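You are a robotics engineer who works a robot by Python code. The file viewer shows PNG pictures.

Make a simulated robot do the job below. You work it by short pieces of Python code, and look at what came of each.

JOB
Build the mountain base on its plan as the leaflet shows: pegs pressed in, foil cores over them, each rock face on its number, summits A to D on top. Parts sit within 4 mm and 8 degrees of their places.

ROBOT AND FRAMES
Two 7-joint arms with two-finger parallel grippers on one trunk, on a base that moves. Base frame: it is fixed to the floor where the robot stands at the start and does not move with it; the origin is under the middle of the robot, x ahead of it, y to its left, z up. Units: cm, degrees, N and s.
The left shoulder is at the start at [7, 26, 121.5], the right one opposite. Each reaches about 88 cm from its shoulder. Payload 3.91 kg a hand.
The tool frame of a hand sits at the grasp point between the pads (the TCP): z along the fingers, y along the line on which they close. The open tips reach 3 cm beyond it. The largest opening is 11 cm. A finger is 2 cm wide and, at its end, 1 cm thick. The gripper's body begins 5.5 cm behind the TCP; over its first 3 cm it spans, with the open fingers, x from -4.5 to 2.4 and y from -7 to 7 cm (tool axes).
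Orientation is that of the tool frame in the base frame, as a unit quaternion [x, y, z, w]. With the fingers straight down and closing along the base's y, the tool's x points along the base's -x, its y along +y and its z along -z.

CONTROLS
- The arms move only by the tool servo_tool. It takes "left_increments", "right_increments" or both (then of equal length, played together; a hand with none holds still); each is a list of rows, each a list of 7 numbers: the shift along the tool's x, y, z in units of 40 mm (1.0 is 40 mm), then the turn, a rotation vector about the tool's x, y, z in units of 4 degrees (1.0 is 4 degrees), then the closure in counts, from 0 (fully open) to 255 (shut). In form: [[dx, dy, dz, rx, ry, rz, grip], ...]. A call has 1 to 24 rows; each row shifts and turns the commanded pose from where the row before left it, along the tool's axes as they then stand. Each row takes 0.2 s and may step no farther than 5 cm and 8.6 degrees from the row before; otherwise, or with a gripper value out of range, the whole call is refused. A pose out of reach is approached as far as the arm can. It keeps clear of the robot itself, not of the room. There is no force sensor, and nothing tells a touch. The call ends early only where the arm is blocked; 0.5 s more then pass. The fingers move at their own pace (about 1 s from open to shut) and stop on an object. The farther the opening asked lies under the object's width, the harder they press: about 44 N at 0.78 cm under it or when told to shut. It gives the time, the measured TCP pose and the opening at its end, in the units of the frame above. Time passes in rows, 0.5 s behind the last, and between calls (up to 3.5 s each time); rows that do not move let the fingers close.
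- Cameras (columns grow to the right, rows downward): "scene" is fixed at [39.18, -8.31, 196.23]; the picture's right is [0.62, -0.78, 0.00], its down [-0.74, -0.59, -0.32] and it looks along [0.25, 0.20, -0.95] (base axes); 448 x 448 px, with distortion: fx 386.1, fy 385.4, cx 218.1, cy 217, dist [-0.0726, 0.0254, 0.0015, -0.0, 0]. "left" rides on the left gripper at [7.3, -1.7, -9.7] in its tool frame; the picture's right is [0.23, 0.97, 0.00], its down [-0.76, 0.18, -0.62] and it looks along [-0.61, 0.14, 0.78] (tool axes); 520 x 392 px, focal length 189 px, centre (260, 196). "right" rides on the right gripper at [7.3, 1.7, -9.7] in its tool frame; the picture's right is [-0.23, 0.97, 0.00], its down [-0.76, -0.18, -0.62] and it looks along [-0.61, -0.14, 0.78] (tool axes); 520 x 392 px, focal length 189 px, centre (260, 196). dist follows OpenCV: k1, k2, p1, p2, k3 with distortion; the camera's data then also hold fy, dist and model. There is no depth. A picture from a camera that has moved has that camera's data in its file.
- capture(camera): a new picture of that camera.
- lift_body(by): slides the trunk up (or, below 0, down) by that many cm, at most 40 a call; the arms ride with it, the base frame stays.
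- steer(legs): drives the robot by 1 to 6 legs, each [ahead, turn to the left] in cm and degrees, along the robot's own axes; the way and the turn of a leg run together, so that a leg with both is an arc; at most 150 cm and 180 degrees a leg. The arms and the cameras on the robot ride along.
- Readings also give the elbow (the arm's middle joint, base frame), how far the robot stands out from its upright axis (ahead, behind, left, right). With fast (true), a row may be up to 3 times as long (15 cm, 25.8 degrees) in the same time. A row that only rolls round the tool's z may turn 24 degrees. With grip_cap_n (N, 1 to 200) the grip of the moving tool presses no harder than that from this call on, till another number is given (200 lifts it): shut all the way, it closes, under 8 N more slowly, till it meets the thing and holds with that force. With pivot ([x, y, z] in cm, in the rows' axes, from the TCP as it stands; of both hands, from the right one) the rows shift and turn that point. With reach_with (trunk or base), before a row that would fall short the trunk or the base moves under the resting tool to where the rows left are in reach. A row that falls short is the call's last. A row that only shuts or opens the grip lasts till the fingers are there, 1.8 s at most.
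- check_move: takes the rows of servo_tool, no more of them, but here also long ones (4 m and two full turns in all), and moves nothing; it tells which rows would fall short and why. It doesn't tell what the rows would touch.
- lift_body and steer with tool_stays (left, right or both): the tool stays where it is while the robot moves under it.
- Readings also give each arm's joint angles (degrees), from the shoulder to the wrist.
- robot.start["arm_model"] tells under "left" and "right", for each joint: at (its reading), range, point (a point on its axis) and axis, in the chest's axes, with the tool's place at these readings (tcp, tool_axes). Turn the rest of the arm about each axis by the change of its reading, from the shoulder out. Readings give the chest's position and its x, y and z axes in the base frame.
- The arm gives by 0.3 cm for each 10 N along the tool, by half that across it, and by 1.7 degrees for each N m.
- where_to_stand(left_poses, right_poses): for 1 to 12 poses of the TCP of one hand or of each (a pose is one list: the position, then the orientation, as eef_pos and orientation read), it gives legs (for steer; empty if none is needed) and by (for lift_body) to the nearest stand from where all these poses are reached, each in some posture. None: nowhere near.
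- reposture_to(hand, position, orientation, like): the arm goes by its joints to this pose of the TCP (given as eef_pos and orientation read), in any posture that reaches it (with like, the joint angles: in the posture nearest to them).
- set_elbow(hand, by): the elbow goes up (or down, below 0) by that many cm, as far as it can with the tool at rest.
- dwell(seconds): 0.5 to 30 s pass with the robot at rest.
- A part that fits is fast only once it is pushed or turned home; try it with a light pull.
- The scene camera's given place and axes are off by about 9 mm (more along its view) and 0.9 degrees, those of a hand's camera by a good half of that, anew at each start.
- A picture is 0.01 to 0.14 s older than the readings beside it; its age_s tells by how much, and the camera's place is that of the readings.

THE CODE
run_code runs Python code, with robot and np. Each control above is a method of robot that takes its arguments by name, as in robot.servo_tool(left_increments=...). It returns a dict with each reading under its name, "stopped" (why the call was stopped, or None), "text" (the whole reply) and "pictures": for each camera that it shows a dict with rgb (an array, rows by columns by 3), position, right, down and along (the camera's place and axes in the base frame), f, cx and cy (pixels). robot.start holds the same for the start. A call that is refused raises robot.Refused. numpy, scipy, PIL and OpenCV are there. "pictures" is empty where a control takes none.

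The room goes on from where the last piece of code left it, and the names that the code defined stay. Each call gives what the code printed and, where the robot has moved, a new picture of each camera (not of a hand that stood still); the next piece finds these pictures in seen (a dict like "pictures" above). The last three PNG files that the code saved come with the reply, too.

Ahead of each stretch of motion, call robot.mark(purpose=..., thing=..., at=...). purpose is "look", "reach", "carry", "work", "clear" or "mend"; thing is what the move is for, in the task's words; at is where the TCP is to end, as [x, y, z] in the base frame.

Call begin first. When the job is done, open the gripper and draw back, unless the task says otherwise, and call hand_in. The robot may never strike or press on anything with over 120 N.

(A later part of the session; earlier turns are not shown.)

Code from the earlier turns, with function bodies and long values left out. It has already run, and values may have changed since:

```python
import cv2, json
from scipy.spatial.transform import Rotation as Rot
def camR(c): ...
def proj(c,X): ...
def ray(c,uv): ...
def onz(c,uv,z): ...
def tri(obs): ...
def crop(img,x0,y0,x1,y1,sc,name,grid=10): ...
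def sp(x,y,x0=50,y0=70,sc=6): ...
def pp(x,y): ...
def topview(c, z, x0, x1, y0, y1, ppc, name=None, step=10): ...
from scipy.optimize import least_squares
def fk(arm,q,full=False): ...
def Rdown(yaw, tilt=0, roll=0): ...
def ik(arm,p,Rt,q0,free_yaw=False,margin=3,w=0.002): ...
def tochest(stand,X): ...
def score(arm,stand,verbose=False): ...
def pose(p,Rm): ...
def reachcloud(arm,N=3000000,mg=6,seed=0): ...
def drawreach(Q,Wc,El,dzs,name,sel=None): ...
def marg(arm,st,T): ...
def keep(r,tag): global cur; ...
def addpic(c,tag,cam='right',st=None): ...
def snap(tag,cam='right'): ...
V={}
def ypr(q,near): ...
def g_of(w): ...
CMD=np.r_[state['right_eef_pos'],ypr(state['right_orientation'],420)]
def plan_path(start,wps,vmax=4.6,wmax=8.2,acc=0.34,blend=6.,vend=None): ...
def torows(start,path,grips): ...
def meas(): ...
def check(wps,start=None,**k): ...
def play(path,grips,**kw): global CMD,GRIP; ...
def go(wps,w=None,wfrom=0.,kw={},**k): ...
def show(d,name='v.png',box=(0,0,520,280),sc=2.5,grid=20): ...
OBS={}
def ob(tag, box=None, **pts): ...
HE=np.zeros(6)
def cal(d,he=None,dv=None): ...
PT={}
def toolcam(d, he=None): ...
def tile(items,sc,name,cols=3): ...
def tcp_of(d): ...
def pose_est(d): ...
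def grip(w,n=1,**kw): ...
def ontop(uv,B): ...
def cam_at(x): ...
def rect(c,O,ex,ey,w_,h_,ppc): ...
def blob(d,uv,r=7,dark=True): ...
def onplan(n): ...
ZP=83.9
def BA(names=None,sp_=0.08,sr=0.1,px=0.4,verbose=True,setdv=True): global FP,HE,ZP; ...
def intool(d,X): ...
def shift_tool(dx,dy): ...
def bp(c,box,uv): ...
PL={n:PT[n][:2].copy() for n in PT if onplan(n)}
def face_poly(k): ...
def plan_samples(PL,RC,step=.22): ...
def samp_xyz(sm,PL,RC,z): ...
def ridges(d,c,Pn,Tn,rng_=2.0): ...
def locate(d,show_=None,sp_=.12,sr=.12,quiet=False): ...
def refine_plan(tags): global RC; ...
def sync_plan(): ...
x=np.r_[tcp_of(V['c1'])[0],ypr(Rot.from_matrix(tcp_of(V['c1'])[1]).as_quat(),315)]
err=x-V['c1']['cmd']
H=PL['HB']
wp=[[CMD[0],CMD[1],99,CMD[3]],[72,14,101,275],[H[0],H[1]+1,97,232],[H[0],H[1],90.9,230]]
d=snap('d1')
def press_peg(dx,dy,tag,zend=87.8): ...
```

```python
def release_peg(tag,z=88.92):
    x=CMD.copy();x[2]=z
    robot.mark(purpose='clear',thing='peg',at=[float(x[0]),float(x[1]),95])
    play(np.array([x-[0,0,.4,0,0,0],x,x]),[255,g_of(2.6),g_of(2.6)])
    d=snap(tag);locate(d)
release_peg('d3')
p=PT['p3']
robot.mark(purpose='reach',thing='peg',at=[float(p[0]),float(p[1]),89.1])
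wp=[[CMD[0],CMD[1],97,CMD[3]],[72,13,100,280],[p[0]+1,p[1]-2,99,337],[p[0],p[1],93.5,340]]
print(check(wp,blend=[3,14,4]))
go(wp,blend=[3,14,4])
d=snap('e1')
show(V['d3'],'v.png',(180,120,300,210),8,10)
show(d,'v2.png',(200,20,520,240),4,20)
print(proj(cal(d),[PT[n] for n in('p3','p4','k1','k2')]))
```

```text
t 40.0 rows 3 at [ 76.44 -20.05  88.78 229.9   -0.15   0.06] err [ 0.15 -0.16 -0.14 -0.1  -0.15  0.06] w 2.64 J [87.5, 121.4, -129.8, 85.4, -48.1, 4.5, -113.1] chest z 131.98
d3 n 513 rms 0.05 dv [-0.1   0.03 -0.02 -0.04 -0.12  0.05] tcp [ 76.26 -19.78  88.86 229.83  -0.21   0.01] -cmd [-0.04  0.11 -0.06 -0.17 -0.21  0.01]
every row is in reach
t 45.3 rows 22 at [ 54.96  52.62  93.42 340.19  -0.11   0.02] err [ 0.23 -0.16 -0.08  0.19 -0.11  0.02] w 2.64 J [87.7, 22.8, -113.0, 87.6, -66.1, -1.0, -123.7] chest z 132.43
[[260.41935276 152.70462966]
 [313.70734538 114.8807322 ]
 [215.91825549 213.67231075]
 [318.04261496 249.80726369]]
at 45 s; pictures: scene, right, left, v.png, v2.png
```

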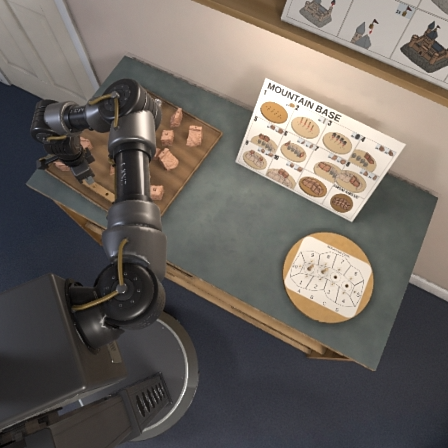

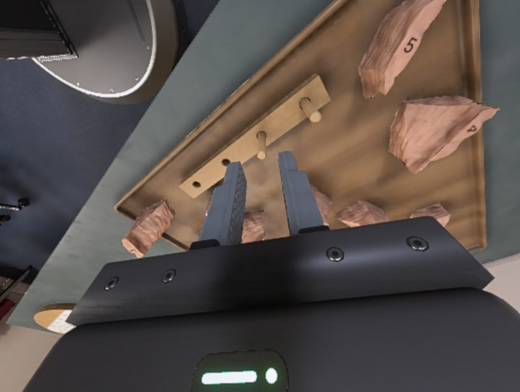

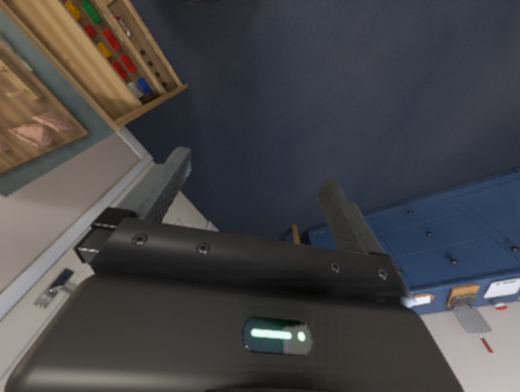

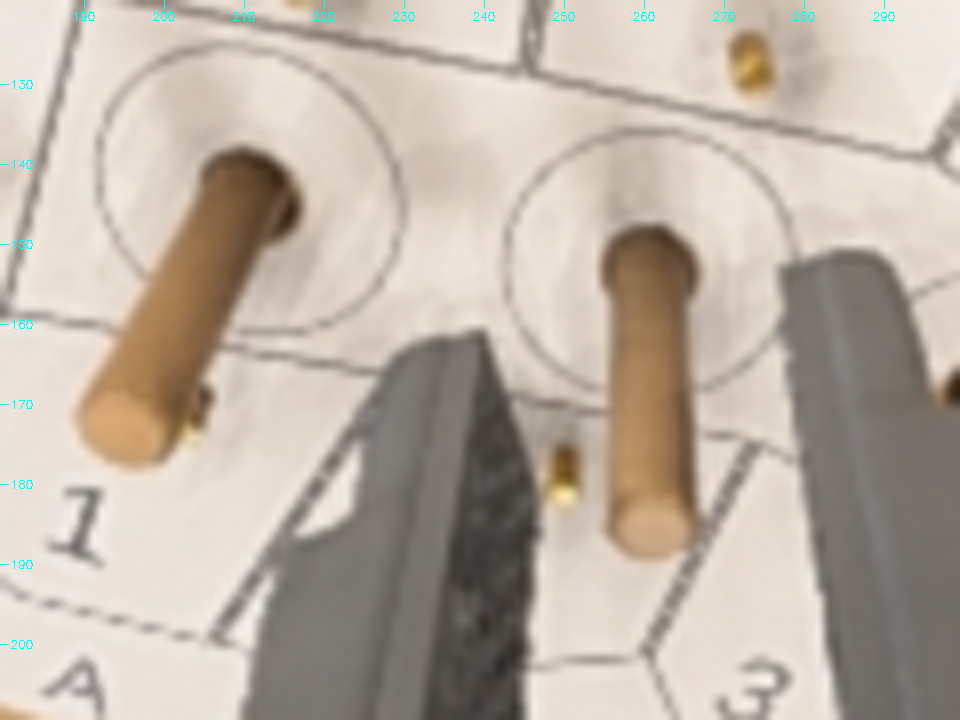

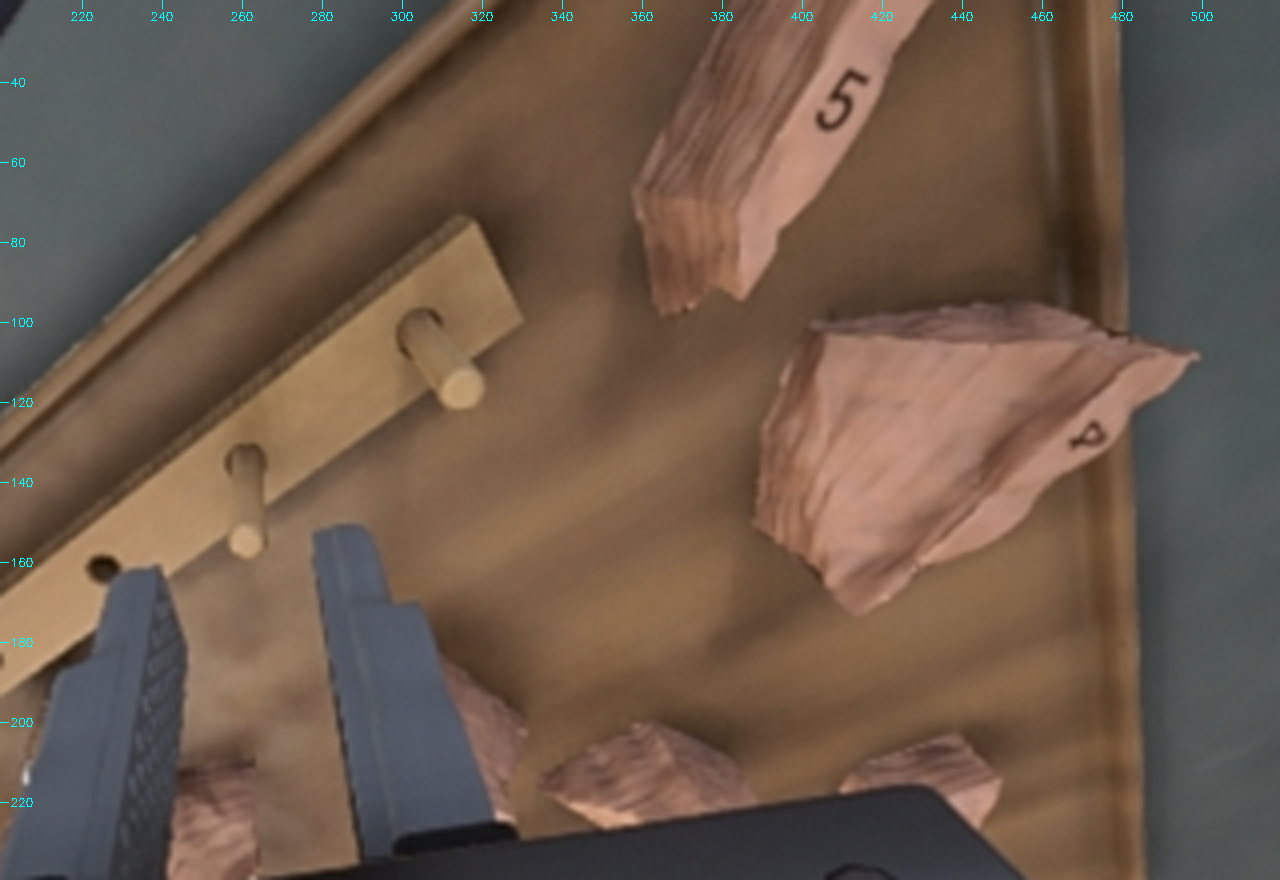

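```python
ob('e1',(200,20,4),p3=(246,540),p4=(462,388),h3=(246,463),h4=(420,334),h2=(104,569),rk3=(471,221))
def relocate(d,names):
    # shift-only fit of a view on known points
    names=[n for n in names if d['tag'] in OBS[n]];X=np.array([PT[n] for n in names]);U=np.array([OBS[n][d['tag']] for n in names])
    s=least_squares(lambda x:np.r_[x/np.array([.1]*3+[.1]*3),((proj(cal(d,HE,x),X)-U)/.4).ravel()],np.zeros(6));d['dv']=s.x
    return tcpx(d)
def tcpx(d):
    p_,Rt=tcp_of(d);return np.r_[p_,ypr(Rot.from_matrix(Rt).as_quat(),d['cmd'][3])]
BA(verbose=False);sync_plan()
ob('d3',(180,120,8),TA=(129,425),TB=(653,526));ob('b8',(230,130,8),TA=(255,448))
for n,t,h in(('TA','d3','HA'),('TA','b8','HA'),('TB','d3','HB')):
    locate(V[t],quiet=True);print(n,t,onz(cal(V[t]),OBS[n][t],88.26).round(2),PL[h].round(2))
del OBS['TA'],OBS['TB']
err=tcpx(V['e1'])-V['e1']['cmd'];print('err',err.round(2),PT['p3'].round(2));err[3:]=0
go([np.r_[PT['p3'][:2],PT['p3'][2]+.6,340,0,0]-err])
d=snap('e2')
show(d,'v.png',(230,130,300,210),8,10)
```

```text
HE [-0.13  0.03  0.28 -0.33  0.07 -0.07] sd [0.03 0.09 0.13 0.13 0.11 0.11] finger [0.92 2.92 0.1 ] cam in tool [ 7.13  1.53 -9.5 ] ZP 83.95
TA d3 [[ 74.55 -15.89  88.26]] [ 74.6  -15.96]
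TA b8 [[ 74.53 -15.88  88.26]] [ 74.6  -15.96]
TB d3 [[ 76.24 -19.77  88.26]] [ 76.35 -19.66]
err [ 0.06 -0.   -0.    0.14 -0.01  0.06] [54.8  52.77 88.44]
t 46.4 rows 3 at [ 55.    52.55  89.11 340.19  -0.11   0.02] err [ 0.26 -0.23  0.07  0.19 -0.11  0.02] w 2.64 J [83.2, 21.4, -114.6, 82.6, -62.4, -2.8, -126.8] chest z 132.43
at 46 s; pictures: scene, right, v.png
```

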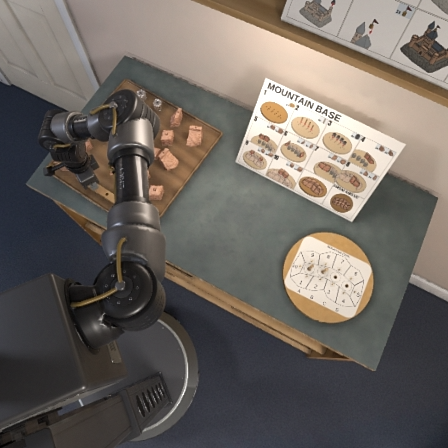

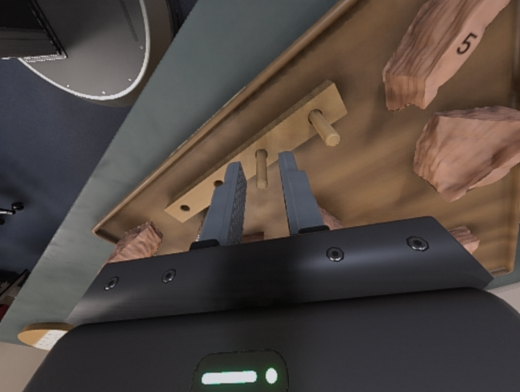

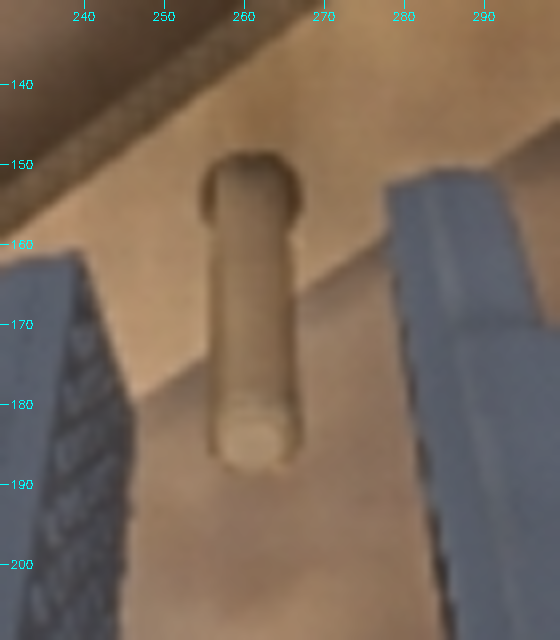

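```python
ob('e2',(230,130,8),p3=(254,437),h3=(251,198))
grip(0)
H=PL['HC']
robot.mark(purpose='carry',thing='peg',at=[H[0],H[1],90.8])
wp=[[CMD[0],CMD[1],99,CMD[3]],[72,14,101,295],[H[0],H[1]+1,97,262],[H[0],H[1],91.2,260]]
print(check(wp,blend=[4,14,4]))
go(wp,blend=[4,14,4])
d=snap('f1');locate(d)
print('hole in tool',intool(d,np.r_[H,ZP]).round(2))
tile([(V[t]['rgb'],240,135,45,65) for t in('b3','f1')],12,'v.png',2)
show(d,'v2.png',(180,40,340,200),6,10)
```

```text
t 47.1 rows 1 at [ 55.    52.56  89.09 340.19  -0.11   0.02] err [ 0.26 -0.22  0.05  0.19 -0.11  0.02] w 0.65 J [83.2, 21.4, -114.6, 82.6, -62.4, -2.8, -126.8] chest z 132.43
every row is in reach
t 52.2 rows 23 at [ 77.47 -23.71  91.13 260.02   0.13  -0.34] err [ 0.09 -0.21 -0.07  0.02  0.13 -0.34] w 0.65 J [83.4, 121.9, -126.3, 79.7, -48.9, 10.1, -148.0] chest z 131.88
f1 n 459 rms 0.05 dv [ 0.01  0.02 -0.11  0.04 -0.04 -0.07] tcp [ 77.34 -23.56  91.09 259.99   0.05  -0.23] -cmd [-0.04 -0.06 -0.11 -0.01  0.05 -0.23]
hole in tool [ 0.07 -0.    7.13]
at 52 s; pictures: scene, right, v.png, v2.png
```

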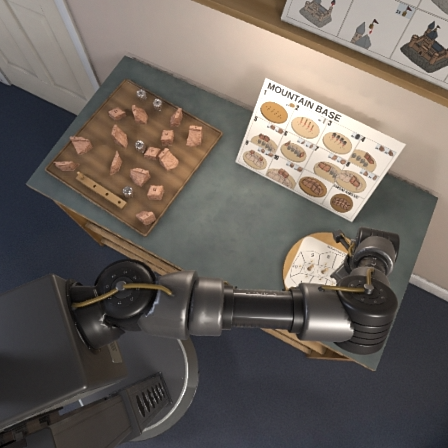

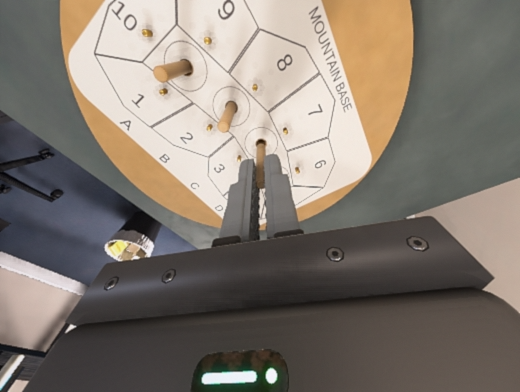

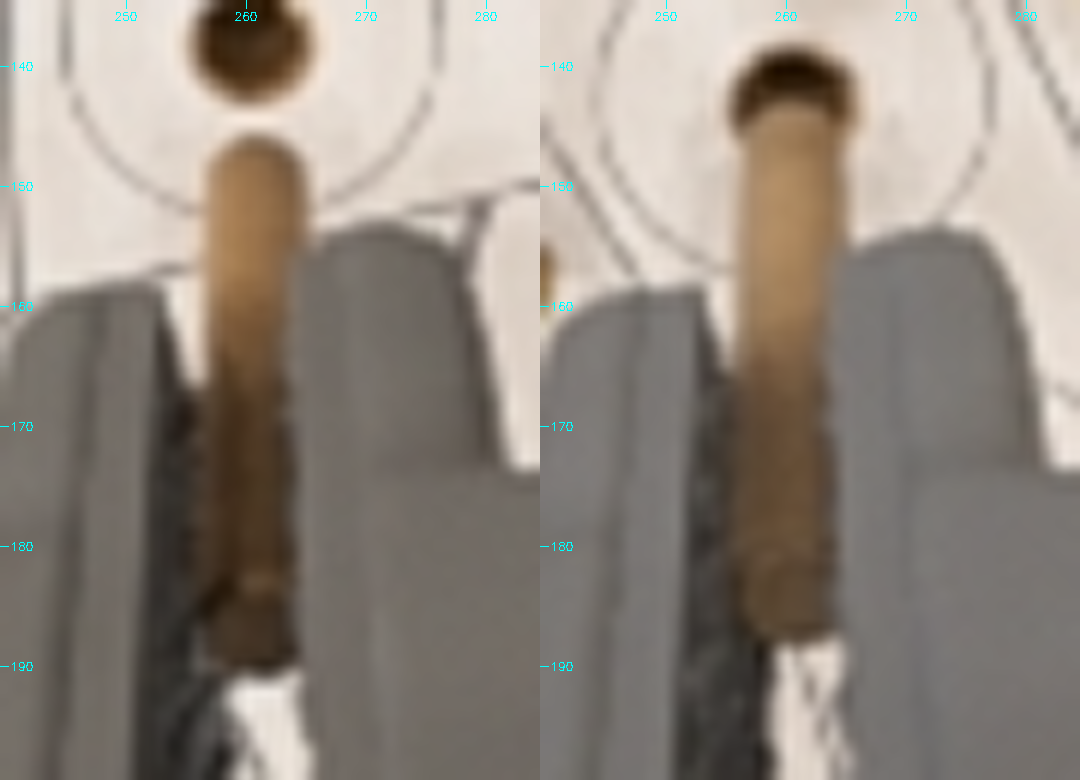

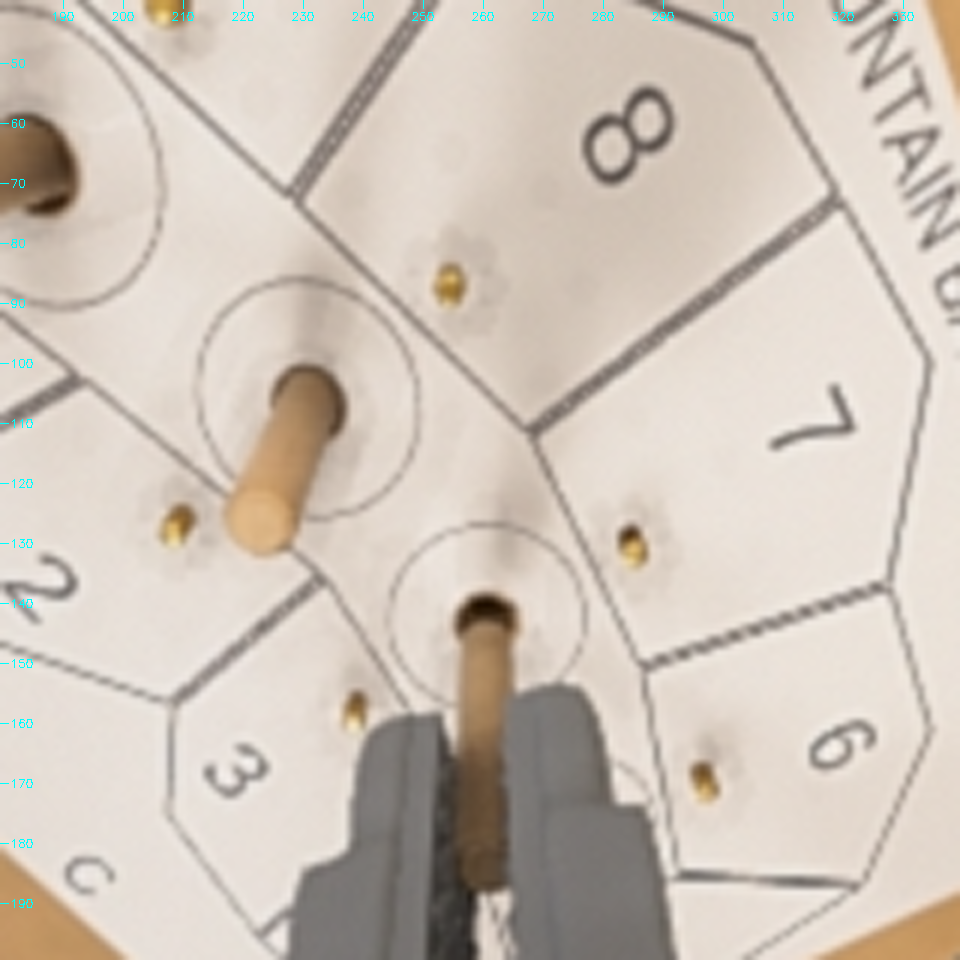

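```python
def bx(box,uv): return np.array((box[0]+uv[0]/box[2]-.5,box[1]+uv[1]/box[2]-.5))
print('TB',tri([(cal(V['d3']),bx((180,120,8),(653,526))),(cal(V['f1']),bx((180,40,6),(261,521)))]))
print('TA',tri([(cal(V['d3']),bx((180,120,8),(129,425))),(cal(V['b8']),bx((230,130,8),(255,448)))]))
press_peg(-.1,-.01,'f2',87.7)
tile([(V[t]['rgb'],240,135,45,65) for t in('b7','f1','f2')],9,'v.png')
show(V['f2'],'v2.png',(130,40,290,200),6,10)
```

```text
TB (array([ 76.32416877, -19.70143222,  88.41007982]), [array([0., 0.]), array([-0., -0.])])
TA (array([ 74.4529017 , -15.90087202,  88.14180225]), [array([-0. ,  0.1]), array([-0. , -0.1])])
t 54.2 rows 7 at [ 77.35 -23.58  88.63 260.02   0.11  -0.66] err [-0.    0.02  0.93  0.02  0.11 -0.66] w 0.65 J [87.5, 120.1, -133.2, 76.6, -45.3, 10.4, -148.0] chest z 131.86
f2 n 442 rms 0.05 dv [-0.23  0.01 -0.05  0.    0.12  0.19] tcp [ 77.24 -23.54  88.79 259.97   0.13  -0.78] -cmd [-0.11  0.06  1.09 -0.03  0.13 -0.78]
at 54 s; pictures: scene, right, left, v.png, v2.png
```

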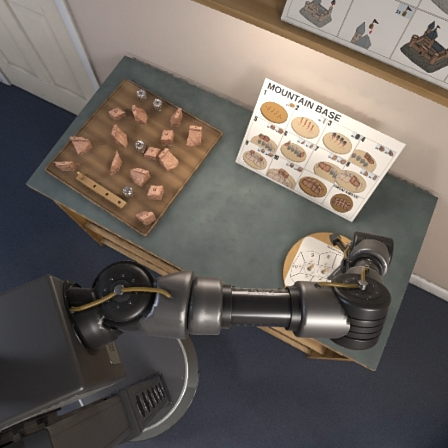

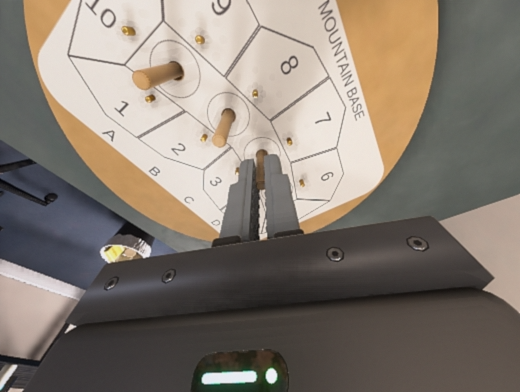

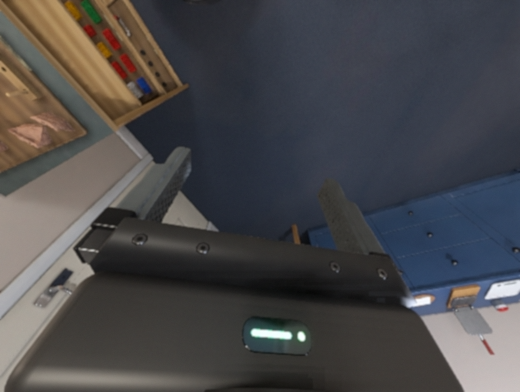

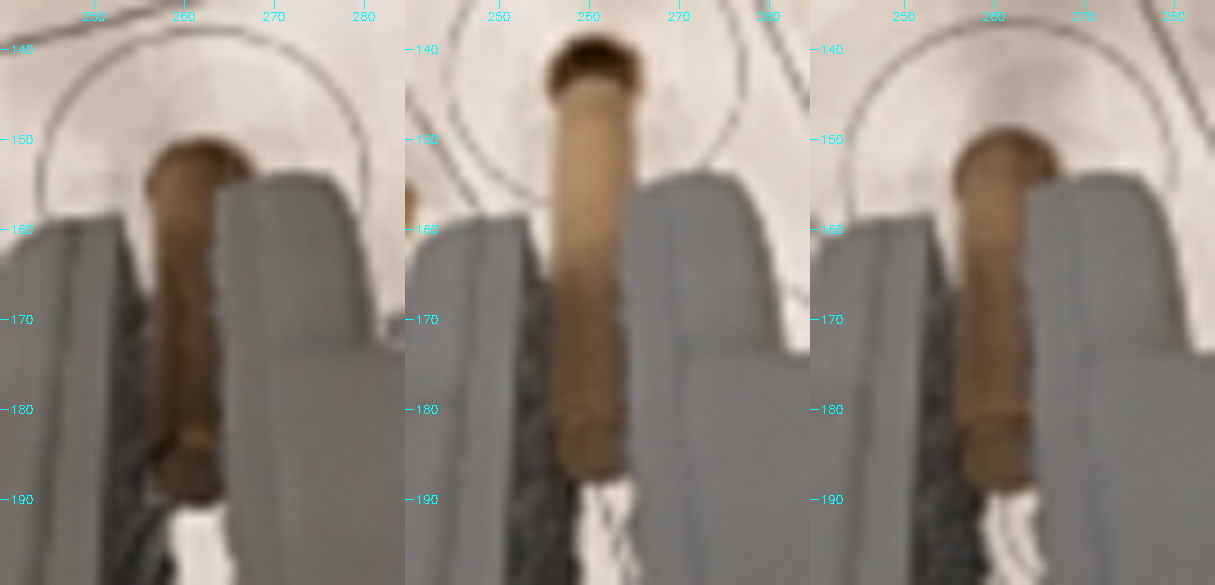

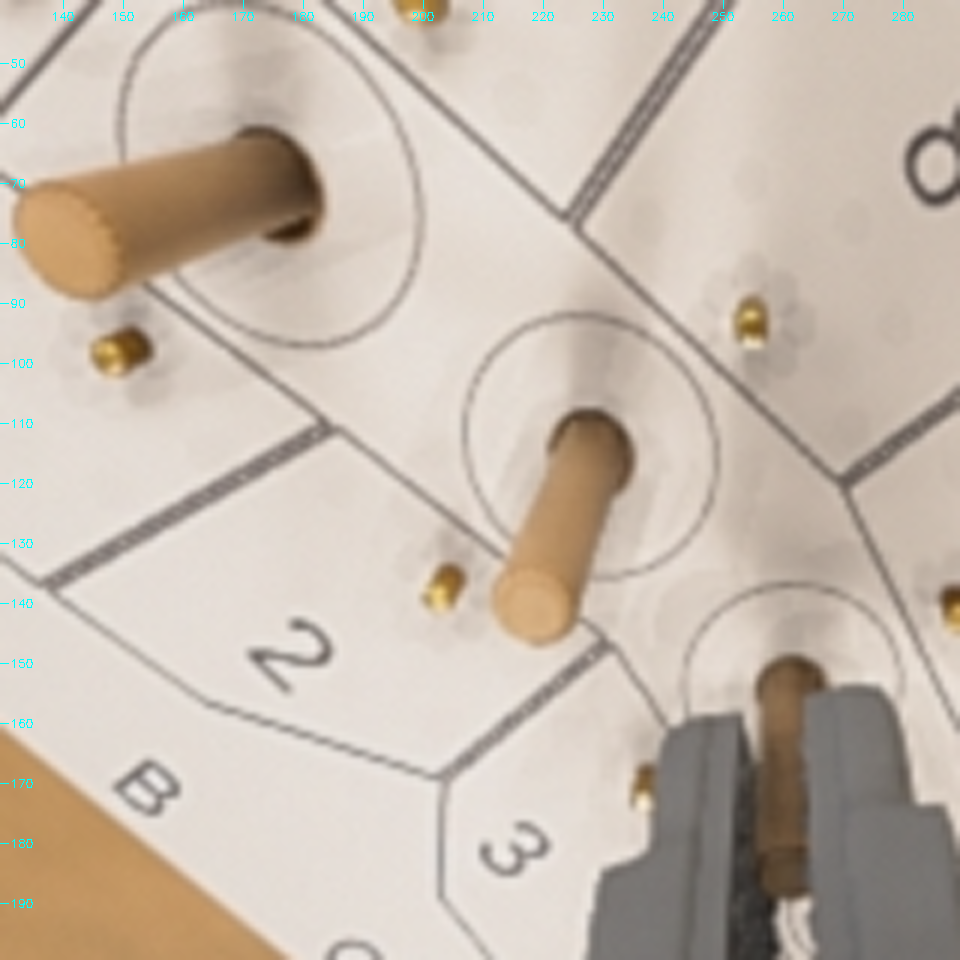

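```python
TOP={'A':[('d3',bx((180,120,8),(129,425))),('b8',bx((230,130,8),(255,448))),('f2',bx((130,40,6),(69,241)))],
     'B':[('d3',bx((180,120,8),(653,526))),('f1',bx((180,40,6),(261,521))),('f2',bx((130,40,6),(535,604)))]}
for k,o in TOP.items(): print(k,tri([(cal(V[t]),u) for t,u in o]))
release_peg('f3')
p=PT['p4']
robot.mark(purpose='reach',thing='peg',at=[float(p[0]),float(p[1]),89.1])
wp=[[CMD[0],CMD[1],97,CMD[3]],[72,13,100,280],[p[0]+1,p[1]-2,99,292],[p[0],p[1],93.5,293]]
print(check(wp,blend=[3,14,4]))
go(wp,blend=[3,14,4])
d=snap('g1')
show(V['f3'],'v.png',(180,120,300,210),8,10)
show(d,'v2.png',(200,0,520,240),4,20)
print(proj(cal(d),[PT[n] for n in('p4','h4','h3','k1','k2')]))
```

```text
A (array([ 74.57181021, -15.8789396 ,  88.31003401]), [array([-0.3,  0. ]), array([ 0.1, -0.1]), array([0.2, 0.2])])
B (array([ 76.34344104, -19.68619185,  88.43647188]), [array([-0. , -0.1]), array([ 0.1, -0.2]), array([-0.1,  0.3])])
t 55.6 rows 3 at [ 77.39 -23.84  88.84 260.02   0.1    0.24] err [ 0.04 -0.24 -0.08  0.02  0.1   0.24] w 2.62 J [86.3, 120.2, -132.2, 77.4, -45.8, 10.7, -147.6] chest z 131.78
f3 n 467 rms 0.05 dv [-0.08  0.01  0.04  0.1  -0.18 -0.04] tcp [ 77.23 -23.61  88.94 259.96   0.11   0.11] -cmd [-0.12 -0.01  0.02 -0.04  0.11  0.11]
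every row is in reach
t 61.4 rows 23 at [ 54.39  57.73  93.38 292.75   0.19  -0.13] err [ 0.01 -0.05 -0.12 -0.25  0.19 -0.13] w 2.62 J [87.0, 15.3, -113.3, 73.3, -66.3, 3.9, -81.8] chest z 132.59
[[260.45578176 153.40560549]
 [260.13057392 134.45379324]
 [256.50624755 175.85769107]
 [279.70448023 243.24567398]
 [402.94723812 216.76363701]]
at 61 s; pictures: scene, right, left, v.png, v2.png
```

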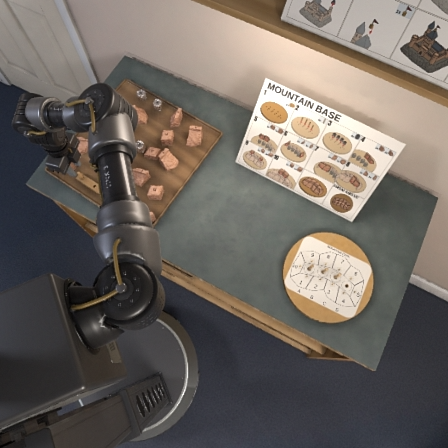

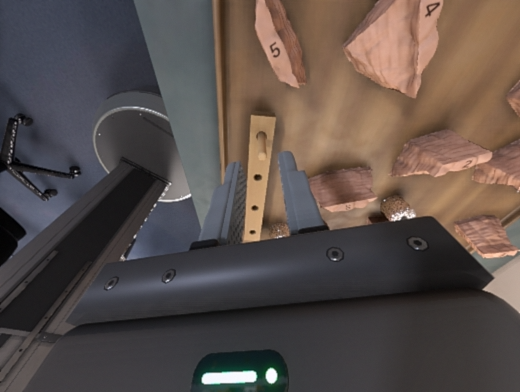

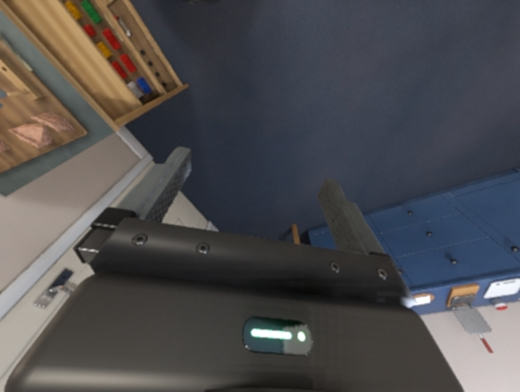

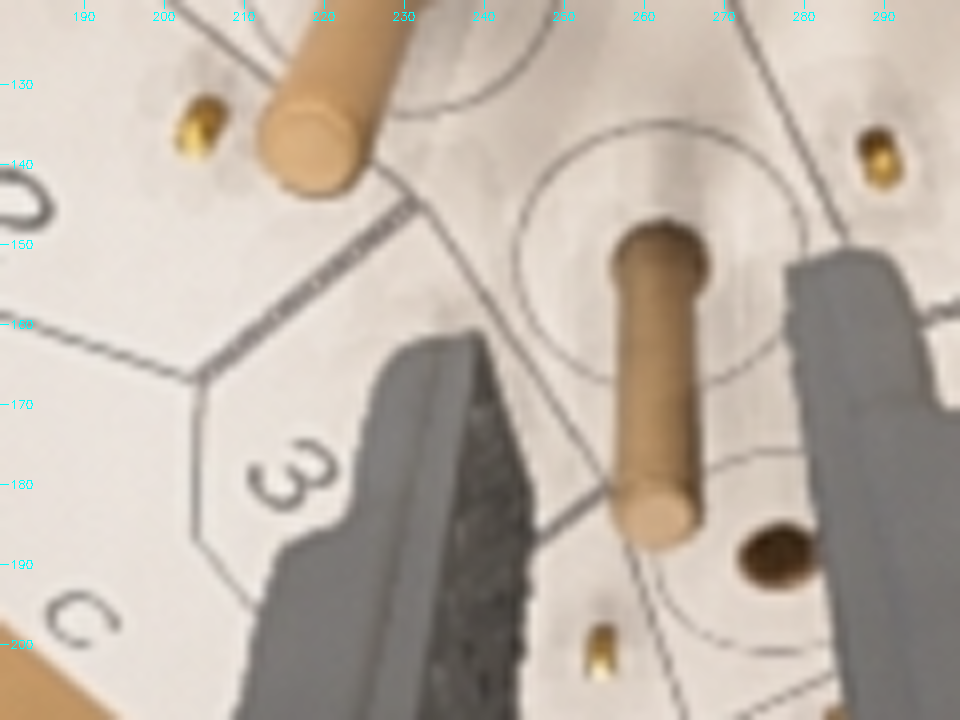

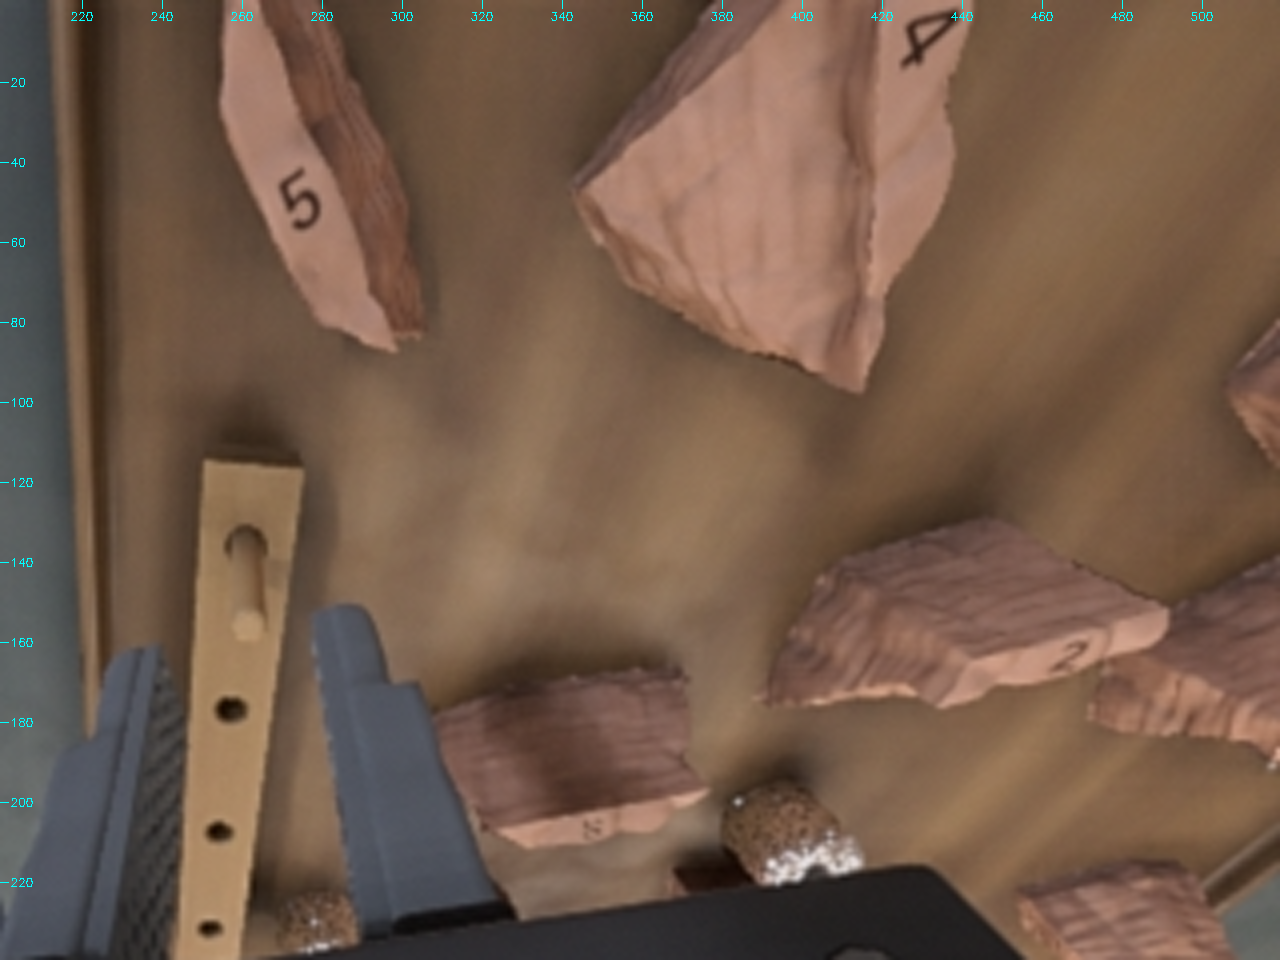

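```python
ob('g1',(200,0,4),p4=(249,625),h4=(246,545),h3=(231,709),h2=(218,831),h1=(209,928),rk3=(204,460))
BA(verbose=False);sync_plan()
err=tcpx(V['g1'])-V['g1']['cmd'];print('err',err.round(2),PT['p4'].round(2));err[3:]=0
go([np.r_[PT['p4'][:2],PT['p4'][2]+.6,293,0,0]-err])
d=snap('g2')
show(d,'v.png',(230,130,300,210),8,10)
```

```text
HE [-0.14  0.02  0.3  -0.37  0.08 -0.01] sd [0.03 0.09 0.13 0.12 0.11 0.11] finger [0.92 2.92 0.1 ] cam in tool [ 7.13  1.52 -9.48] ZP 83.95
err [-0.04 -0.02 -0.05 -0.1   0.17 -0.07] [54.4  57.72 88.51]
t 62.4 rows 3 at [ 54.31  57.65  89.05 292.75   0.32   0.06] err [-0.13 -0.09 -0.11 -0.25  0.32  0.06] w 2.62 J [82.5, 13.6, -115.0, 67.9, -62.7, 2.9, -84.5] chest z 132.59
at 62 s; pictures: scene, right, v.png
```

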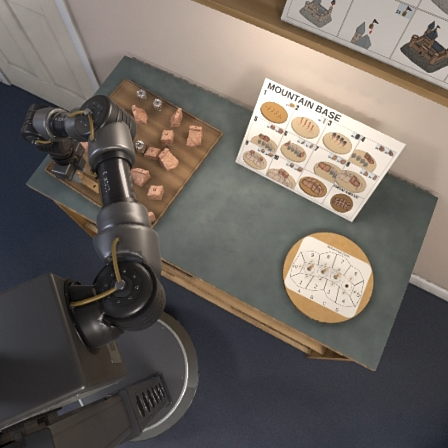

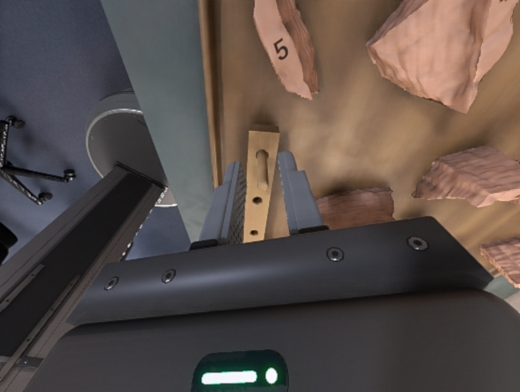

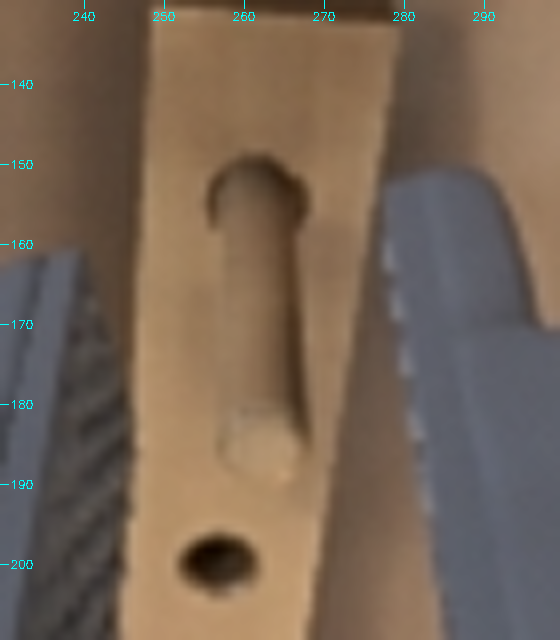

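```python
ob('g2',(230,130,8),p4=(262,446),h4=(258,202),h3=(219,562))
grip(0)
H=PL['HD']
robot.mark(purpose='carry',thing='peg',at=[H[0],H[1],90.8])
wp=[[CMD[0],CMD[1],99,CMD[3]],[72,14,101,235],[H[0],H[1]+1,98,157],[H[0],H[1],91.2,155]]
print(check(wp,blend=[4,14,4]))
go(wp,blend=[4,14,4])
d=snap('h1');locate(d)
print('hole in tool',intool(d,np.r_[H,ZP]).round(2))
tile([(V[t]['rgb'],240,135,45,65) for t in('b3','h1')],12,'v.png',2)
show(d,'v2.png',(150,110,310,240),8,10)
```

```text
t 63.1 rows 1 at [ 54.38  57.49  89.1  292.84   0.1   -0.06] err [-0.06 -0.25 -0.06 -0.16  0.1  -0.06] w 0.67 J [82.5, 13.8, -114.9, 68.3, -62.6, 2.7, -84.5] chest z 132.59
every row is in reach
t 69.8 rows 25 at [ 77.25 -27.67  91.22 155.29  -0.    -0.  ] err [ 0.03 -0.11  0.02  0.29 -0.   -0.  ] w 0.67 J [92.7, 124.8, -126.3, 69.3, -57.2, 9.9, -55.5] chest z 132.47
h1 n 460 rms 0.05 dv [-0.02  0.03 -0.05  0.03 -0.07  0.1 ] tcp [ 77.16 -27.49  91.27 155.05  -0.04  -0.06] -cmd [-0.07  0.06  0.07  0.05 -0.04 -0.06]
hole in tool [0.08 0.02 7.33]
at 70 s; pictures: scene, right, v.png, v2.png
```

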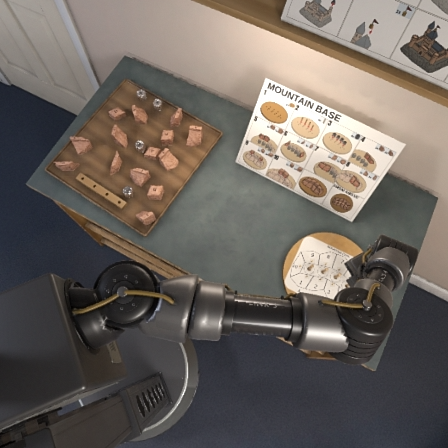

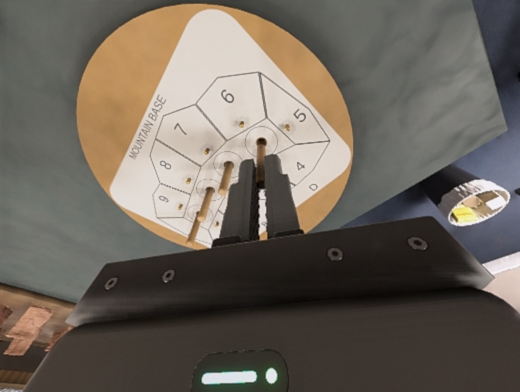

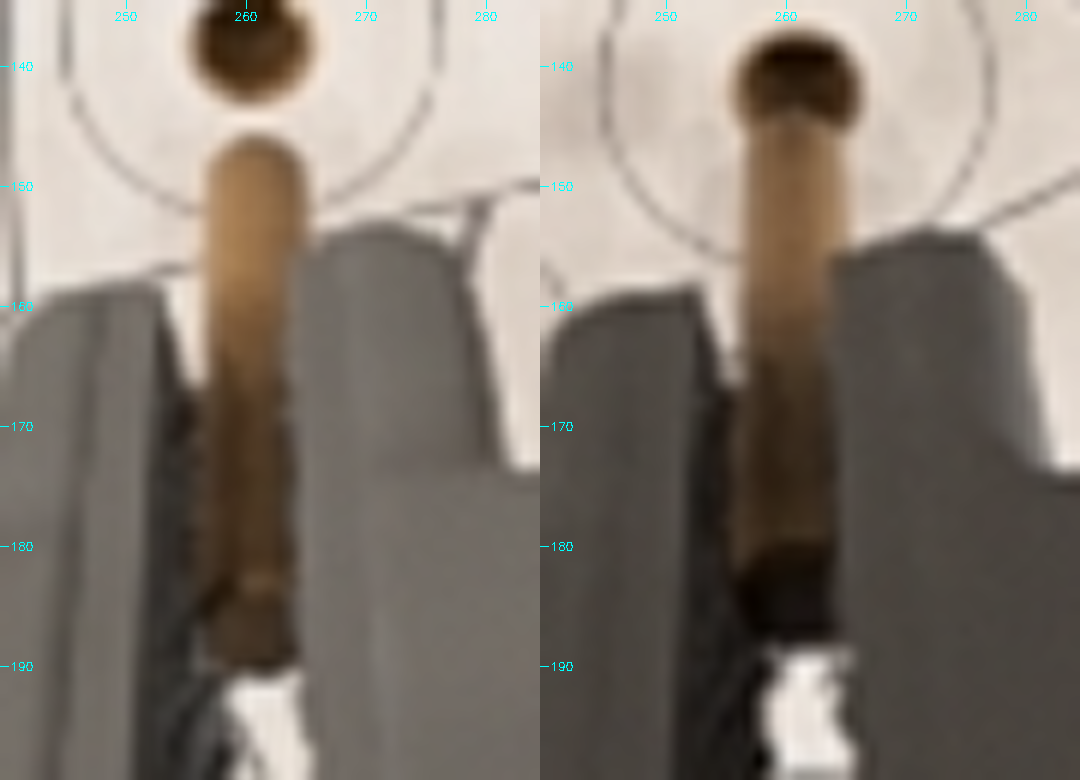

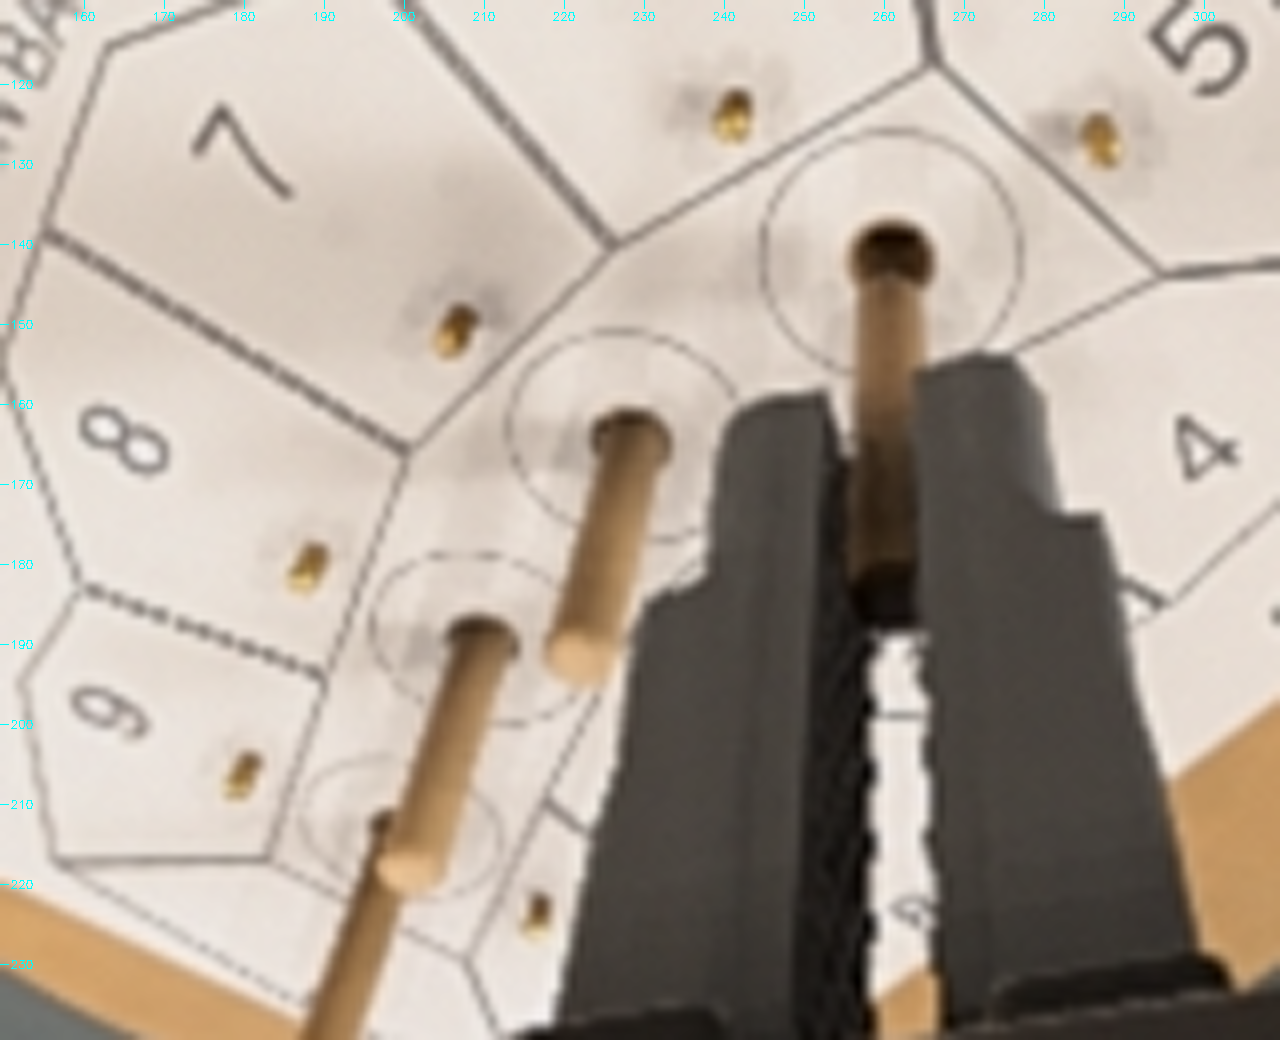

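```python
TOP['B']+=[('h1',bx((150,110,8),(411,872))),('f3',bx((180,120,8),(310,151)))]
TOP['C']=[('h1',bx((150,110,8),(581,658))),('f3',bx((180,120,8),(657,518)))]
for k,o in TOP.items(): print(k,tri([(cal(V[t]),u) for t,u in o]))
press_peg(-.06,0,'h2',87.7)
tile([(V[t]['rgb'],240,135,45,65) for t in('b7','h1','h2')],9,'v.png')
show(V['h1'],'v2.png',(170,200,230,260),12,10)
```

```text
A (array([ 74.57046448, -15.87885075,  88.29246661]), [array([-0.2,  0. ]), array([ 0.1, -0.1]), array([0.1, 0.1])])
B (array([ 76.30616437, -19.71218925,  88.36136295]), [array([ 0. , -0.1]), array([-0.1,  0. ]), array([-0.3,  0.5]), array([-0.1, -0.1]), array([ 0.2, -0.3])])
C (array([ 77.29777045, -23.51996232,  88.34736105]), [array([0.1, 0.1]), array([ 0.1, -0.1])])
t 71.7 rows 7 at [ 77.18 -27.49  88.89 155.18  -0.58   0.01] err [ 0.01  0.04  1.19  0.18 -0.58  0.01] w 0.67 J [97.5, 123.9, -132.8, 66.3, -54.1, 9.7, -56.2] chest z 132.52
h2 n 421 rms 0.06 dv [-0.14  0.06 -0.08  0.15  0.05  0.17] tcp [ 76.89 -27.37  88.78 155.03  -0.73  -0.12] -cmd [-0.27  0.17  1.08  0.03 -0.73 -0.12]
at 72 s; pictures: scene, right, left, v.png, v2.png
```

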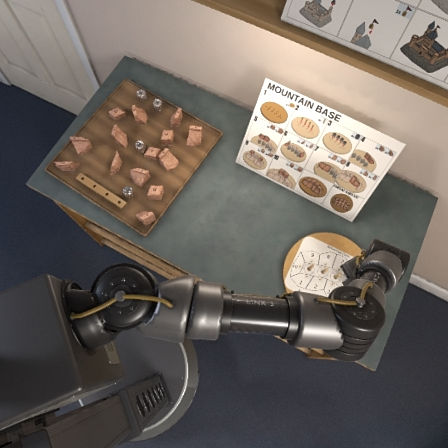

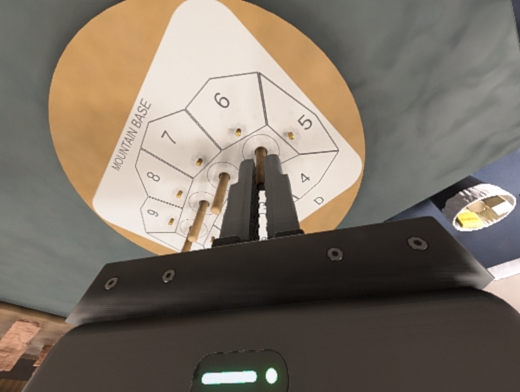

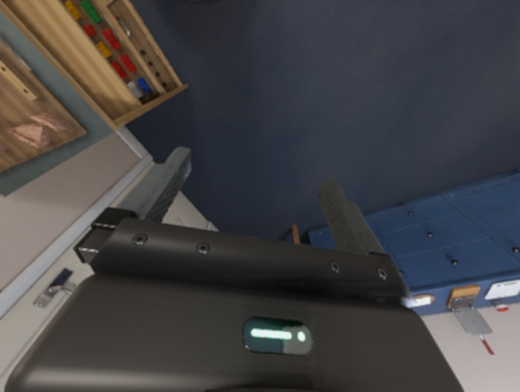

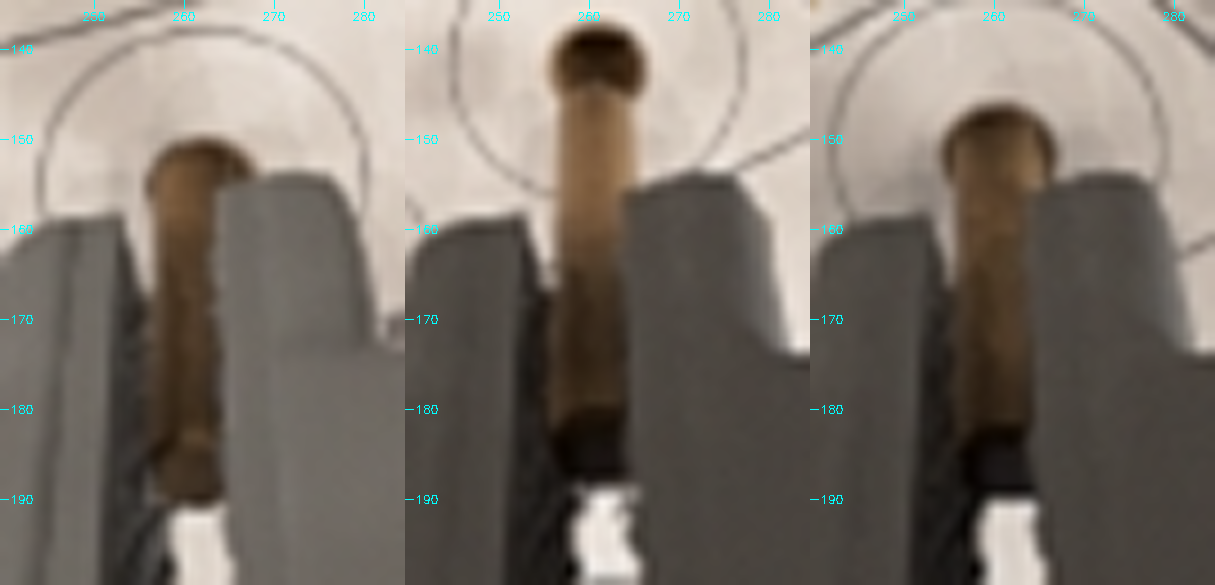

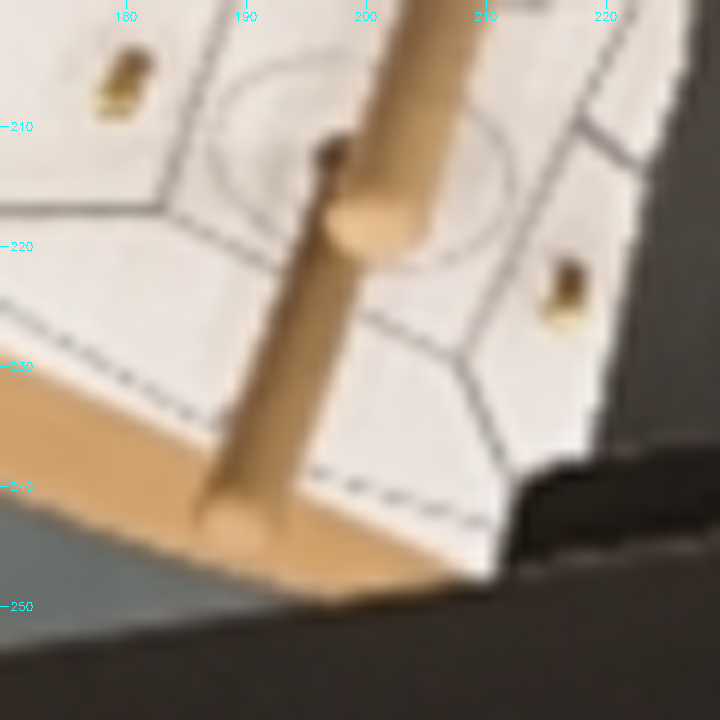

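```python
release_peg('h3')
show(V['h3'],'v.png',(180,120,300,240),8,10)
print('label 5',tri([(cal(V['e1']),bx((200,20,4),(841,101))),(cal(V['g1']),bx((200,0,4),(300,201)))]))
print('label 4',tri([(cal(V['e1']),bx((200,20,4),(1087,436))),(cal(V['g1']),bx((200,0,4),(926,36)))]))
print('label 10',tri([(cal(V['c1']),bx((120,20,4),(1025,572))),(cal(V['a2']),bx((120,20,4),(909,764)))]))
p=PT['k1']
robot.mark(purpose='reach',thing='foil core',at=[float(p[0]),float(p[1]),86.7])
wp=[[CMD[0],CMD[1],97,CMD[3]],[72,13,100,170],[p[0]+1,p[1]-2,99,184],[p[0],p[1],94,185]]
print(check(wp,blend=[3,14,4]))
go(wp,w=4.6,wfrom=.3,blend=[3,14,4])
d=snap('i1')
show(d,'v2.png',(100,0,420,240),4,20)
print(proj(cal(d),[PT[n] for n in('k1','k2','h1','h2','h3','h4')]))
```

```text
t 72.8 rows 3 at [ 77.06 -27.47  88.82 155.18  -0.06   0.25] err [-0.11  0.06 -0.1   0.18 -0.06  0.25] w 2.65 J [96.5, 124.1, -131.8, 67.3, -54.4, 9.9, -55.9] chest z 132.55
h3 n 415 rms 0.06 dv [-0.12  0.09 -0.01  0.05  0.01  0.07] tcp [ 76.91 -27.4   88.92 155.08  -0.16   0.09] -cmd [-0.25  0.13 -0.    0.08 -0.16  0.09]
label 5 (array([54.00725807, 64.72694795, 87.30839589]), [array([-0. ,  0.1]), array([-0., -0.])])
label 4 (array([62.53480452, 68.13062876, 87.5814983 ]), [array([ 0. , -0.2]), array([0.2, 0.2])])
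label 10 (array([65.18730779, 52.42573149, 87.28635577]), [array([0.3, 0.4]), array([ 0. , -0.4])])
every row is in reach
t 77.6 rows 21 at [ 59.9   42.63  93.86 184.7   -0.24   0.22] err [-0.05 -0.11 -0.14 -0.3  -0.24  0.22] w 4.66 J [87.0, 40.1, -111.9, 104.8, -67.4, -8.3, 30.4] chest z 132.58
[[ 259.57832512  140.03248843]
 [  71.68850778 -100.74467114]
 [ 264.2447464   169.56107866]
 [ 223.76279112  177.87421087]
 [ 185.79479402  185.52042177]
 [ 149.94081834  193.07776877]]
at 78 s; pictures: scene, right, left, v.png, v2.png
```

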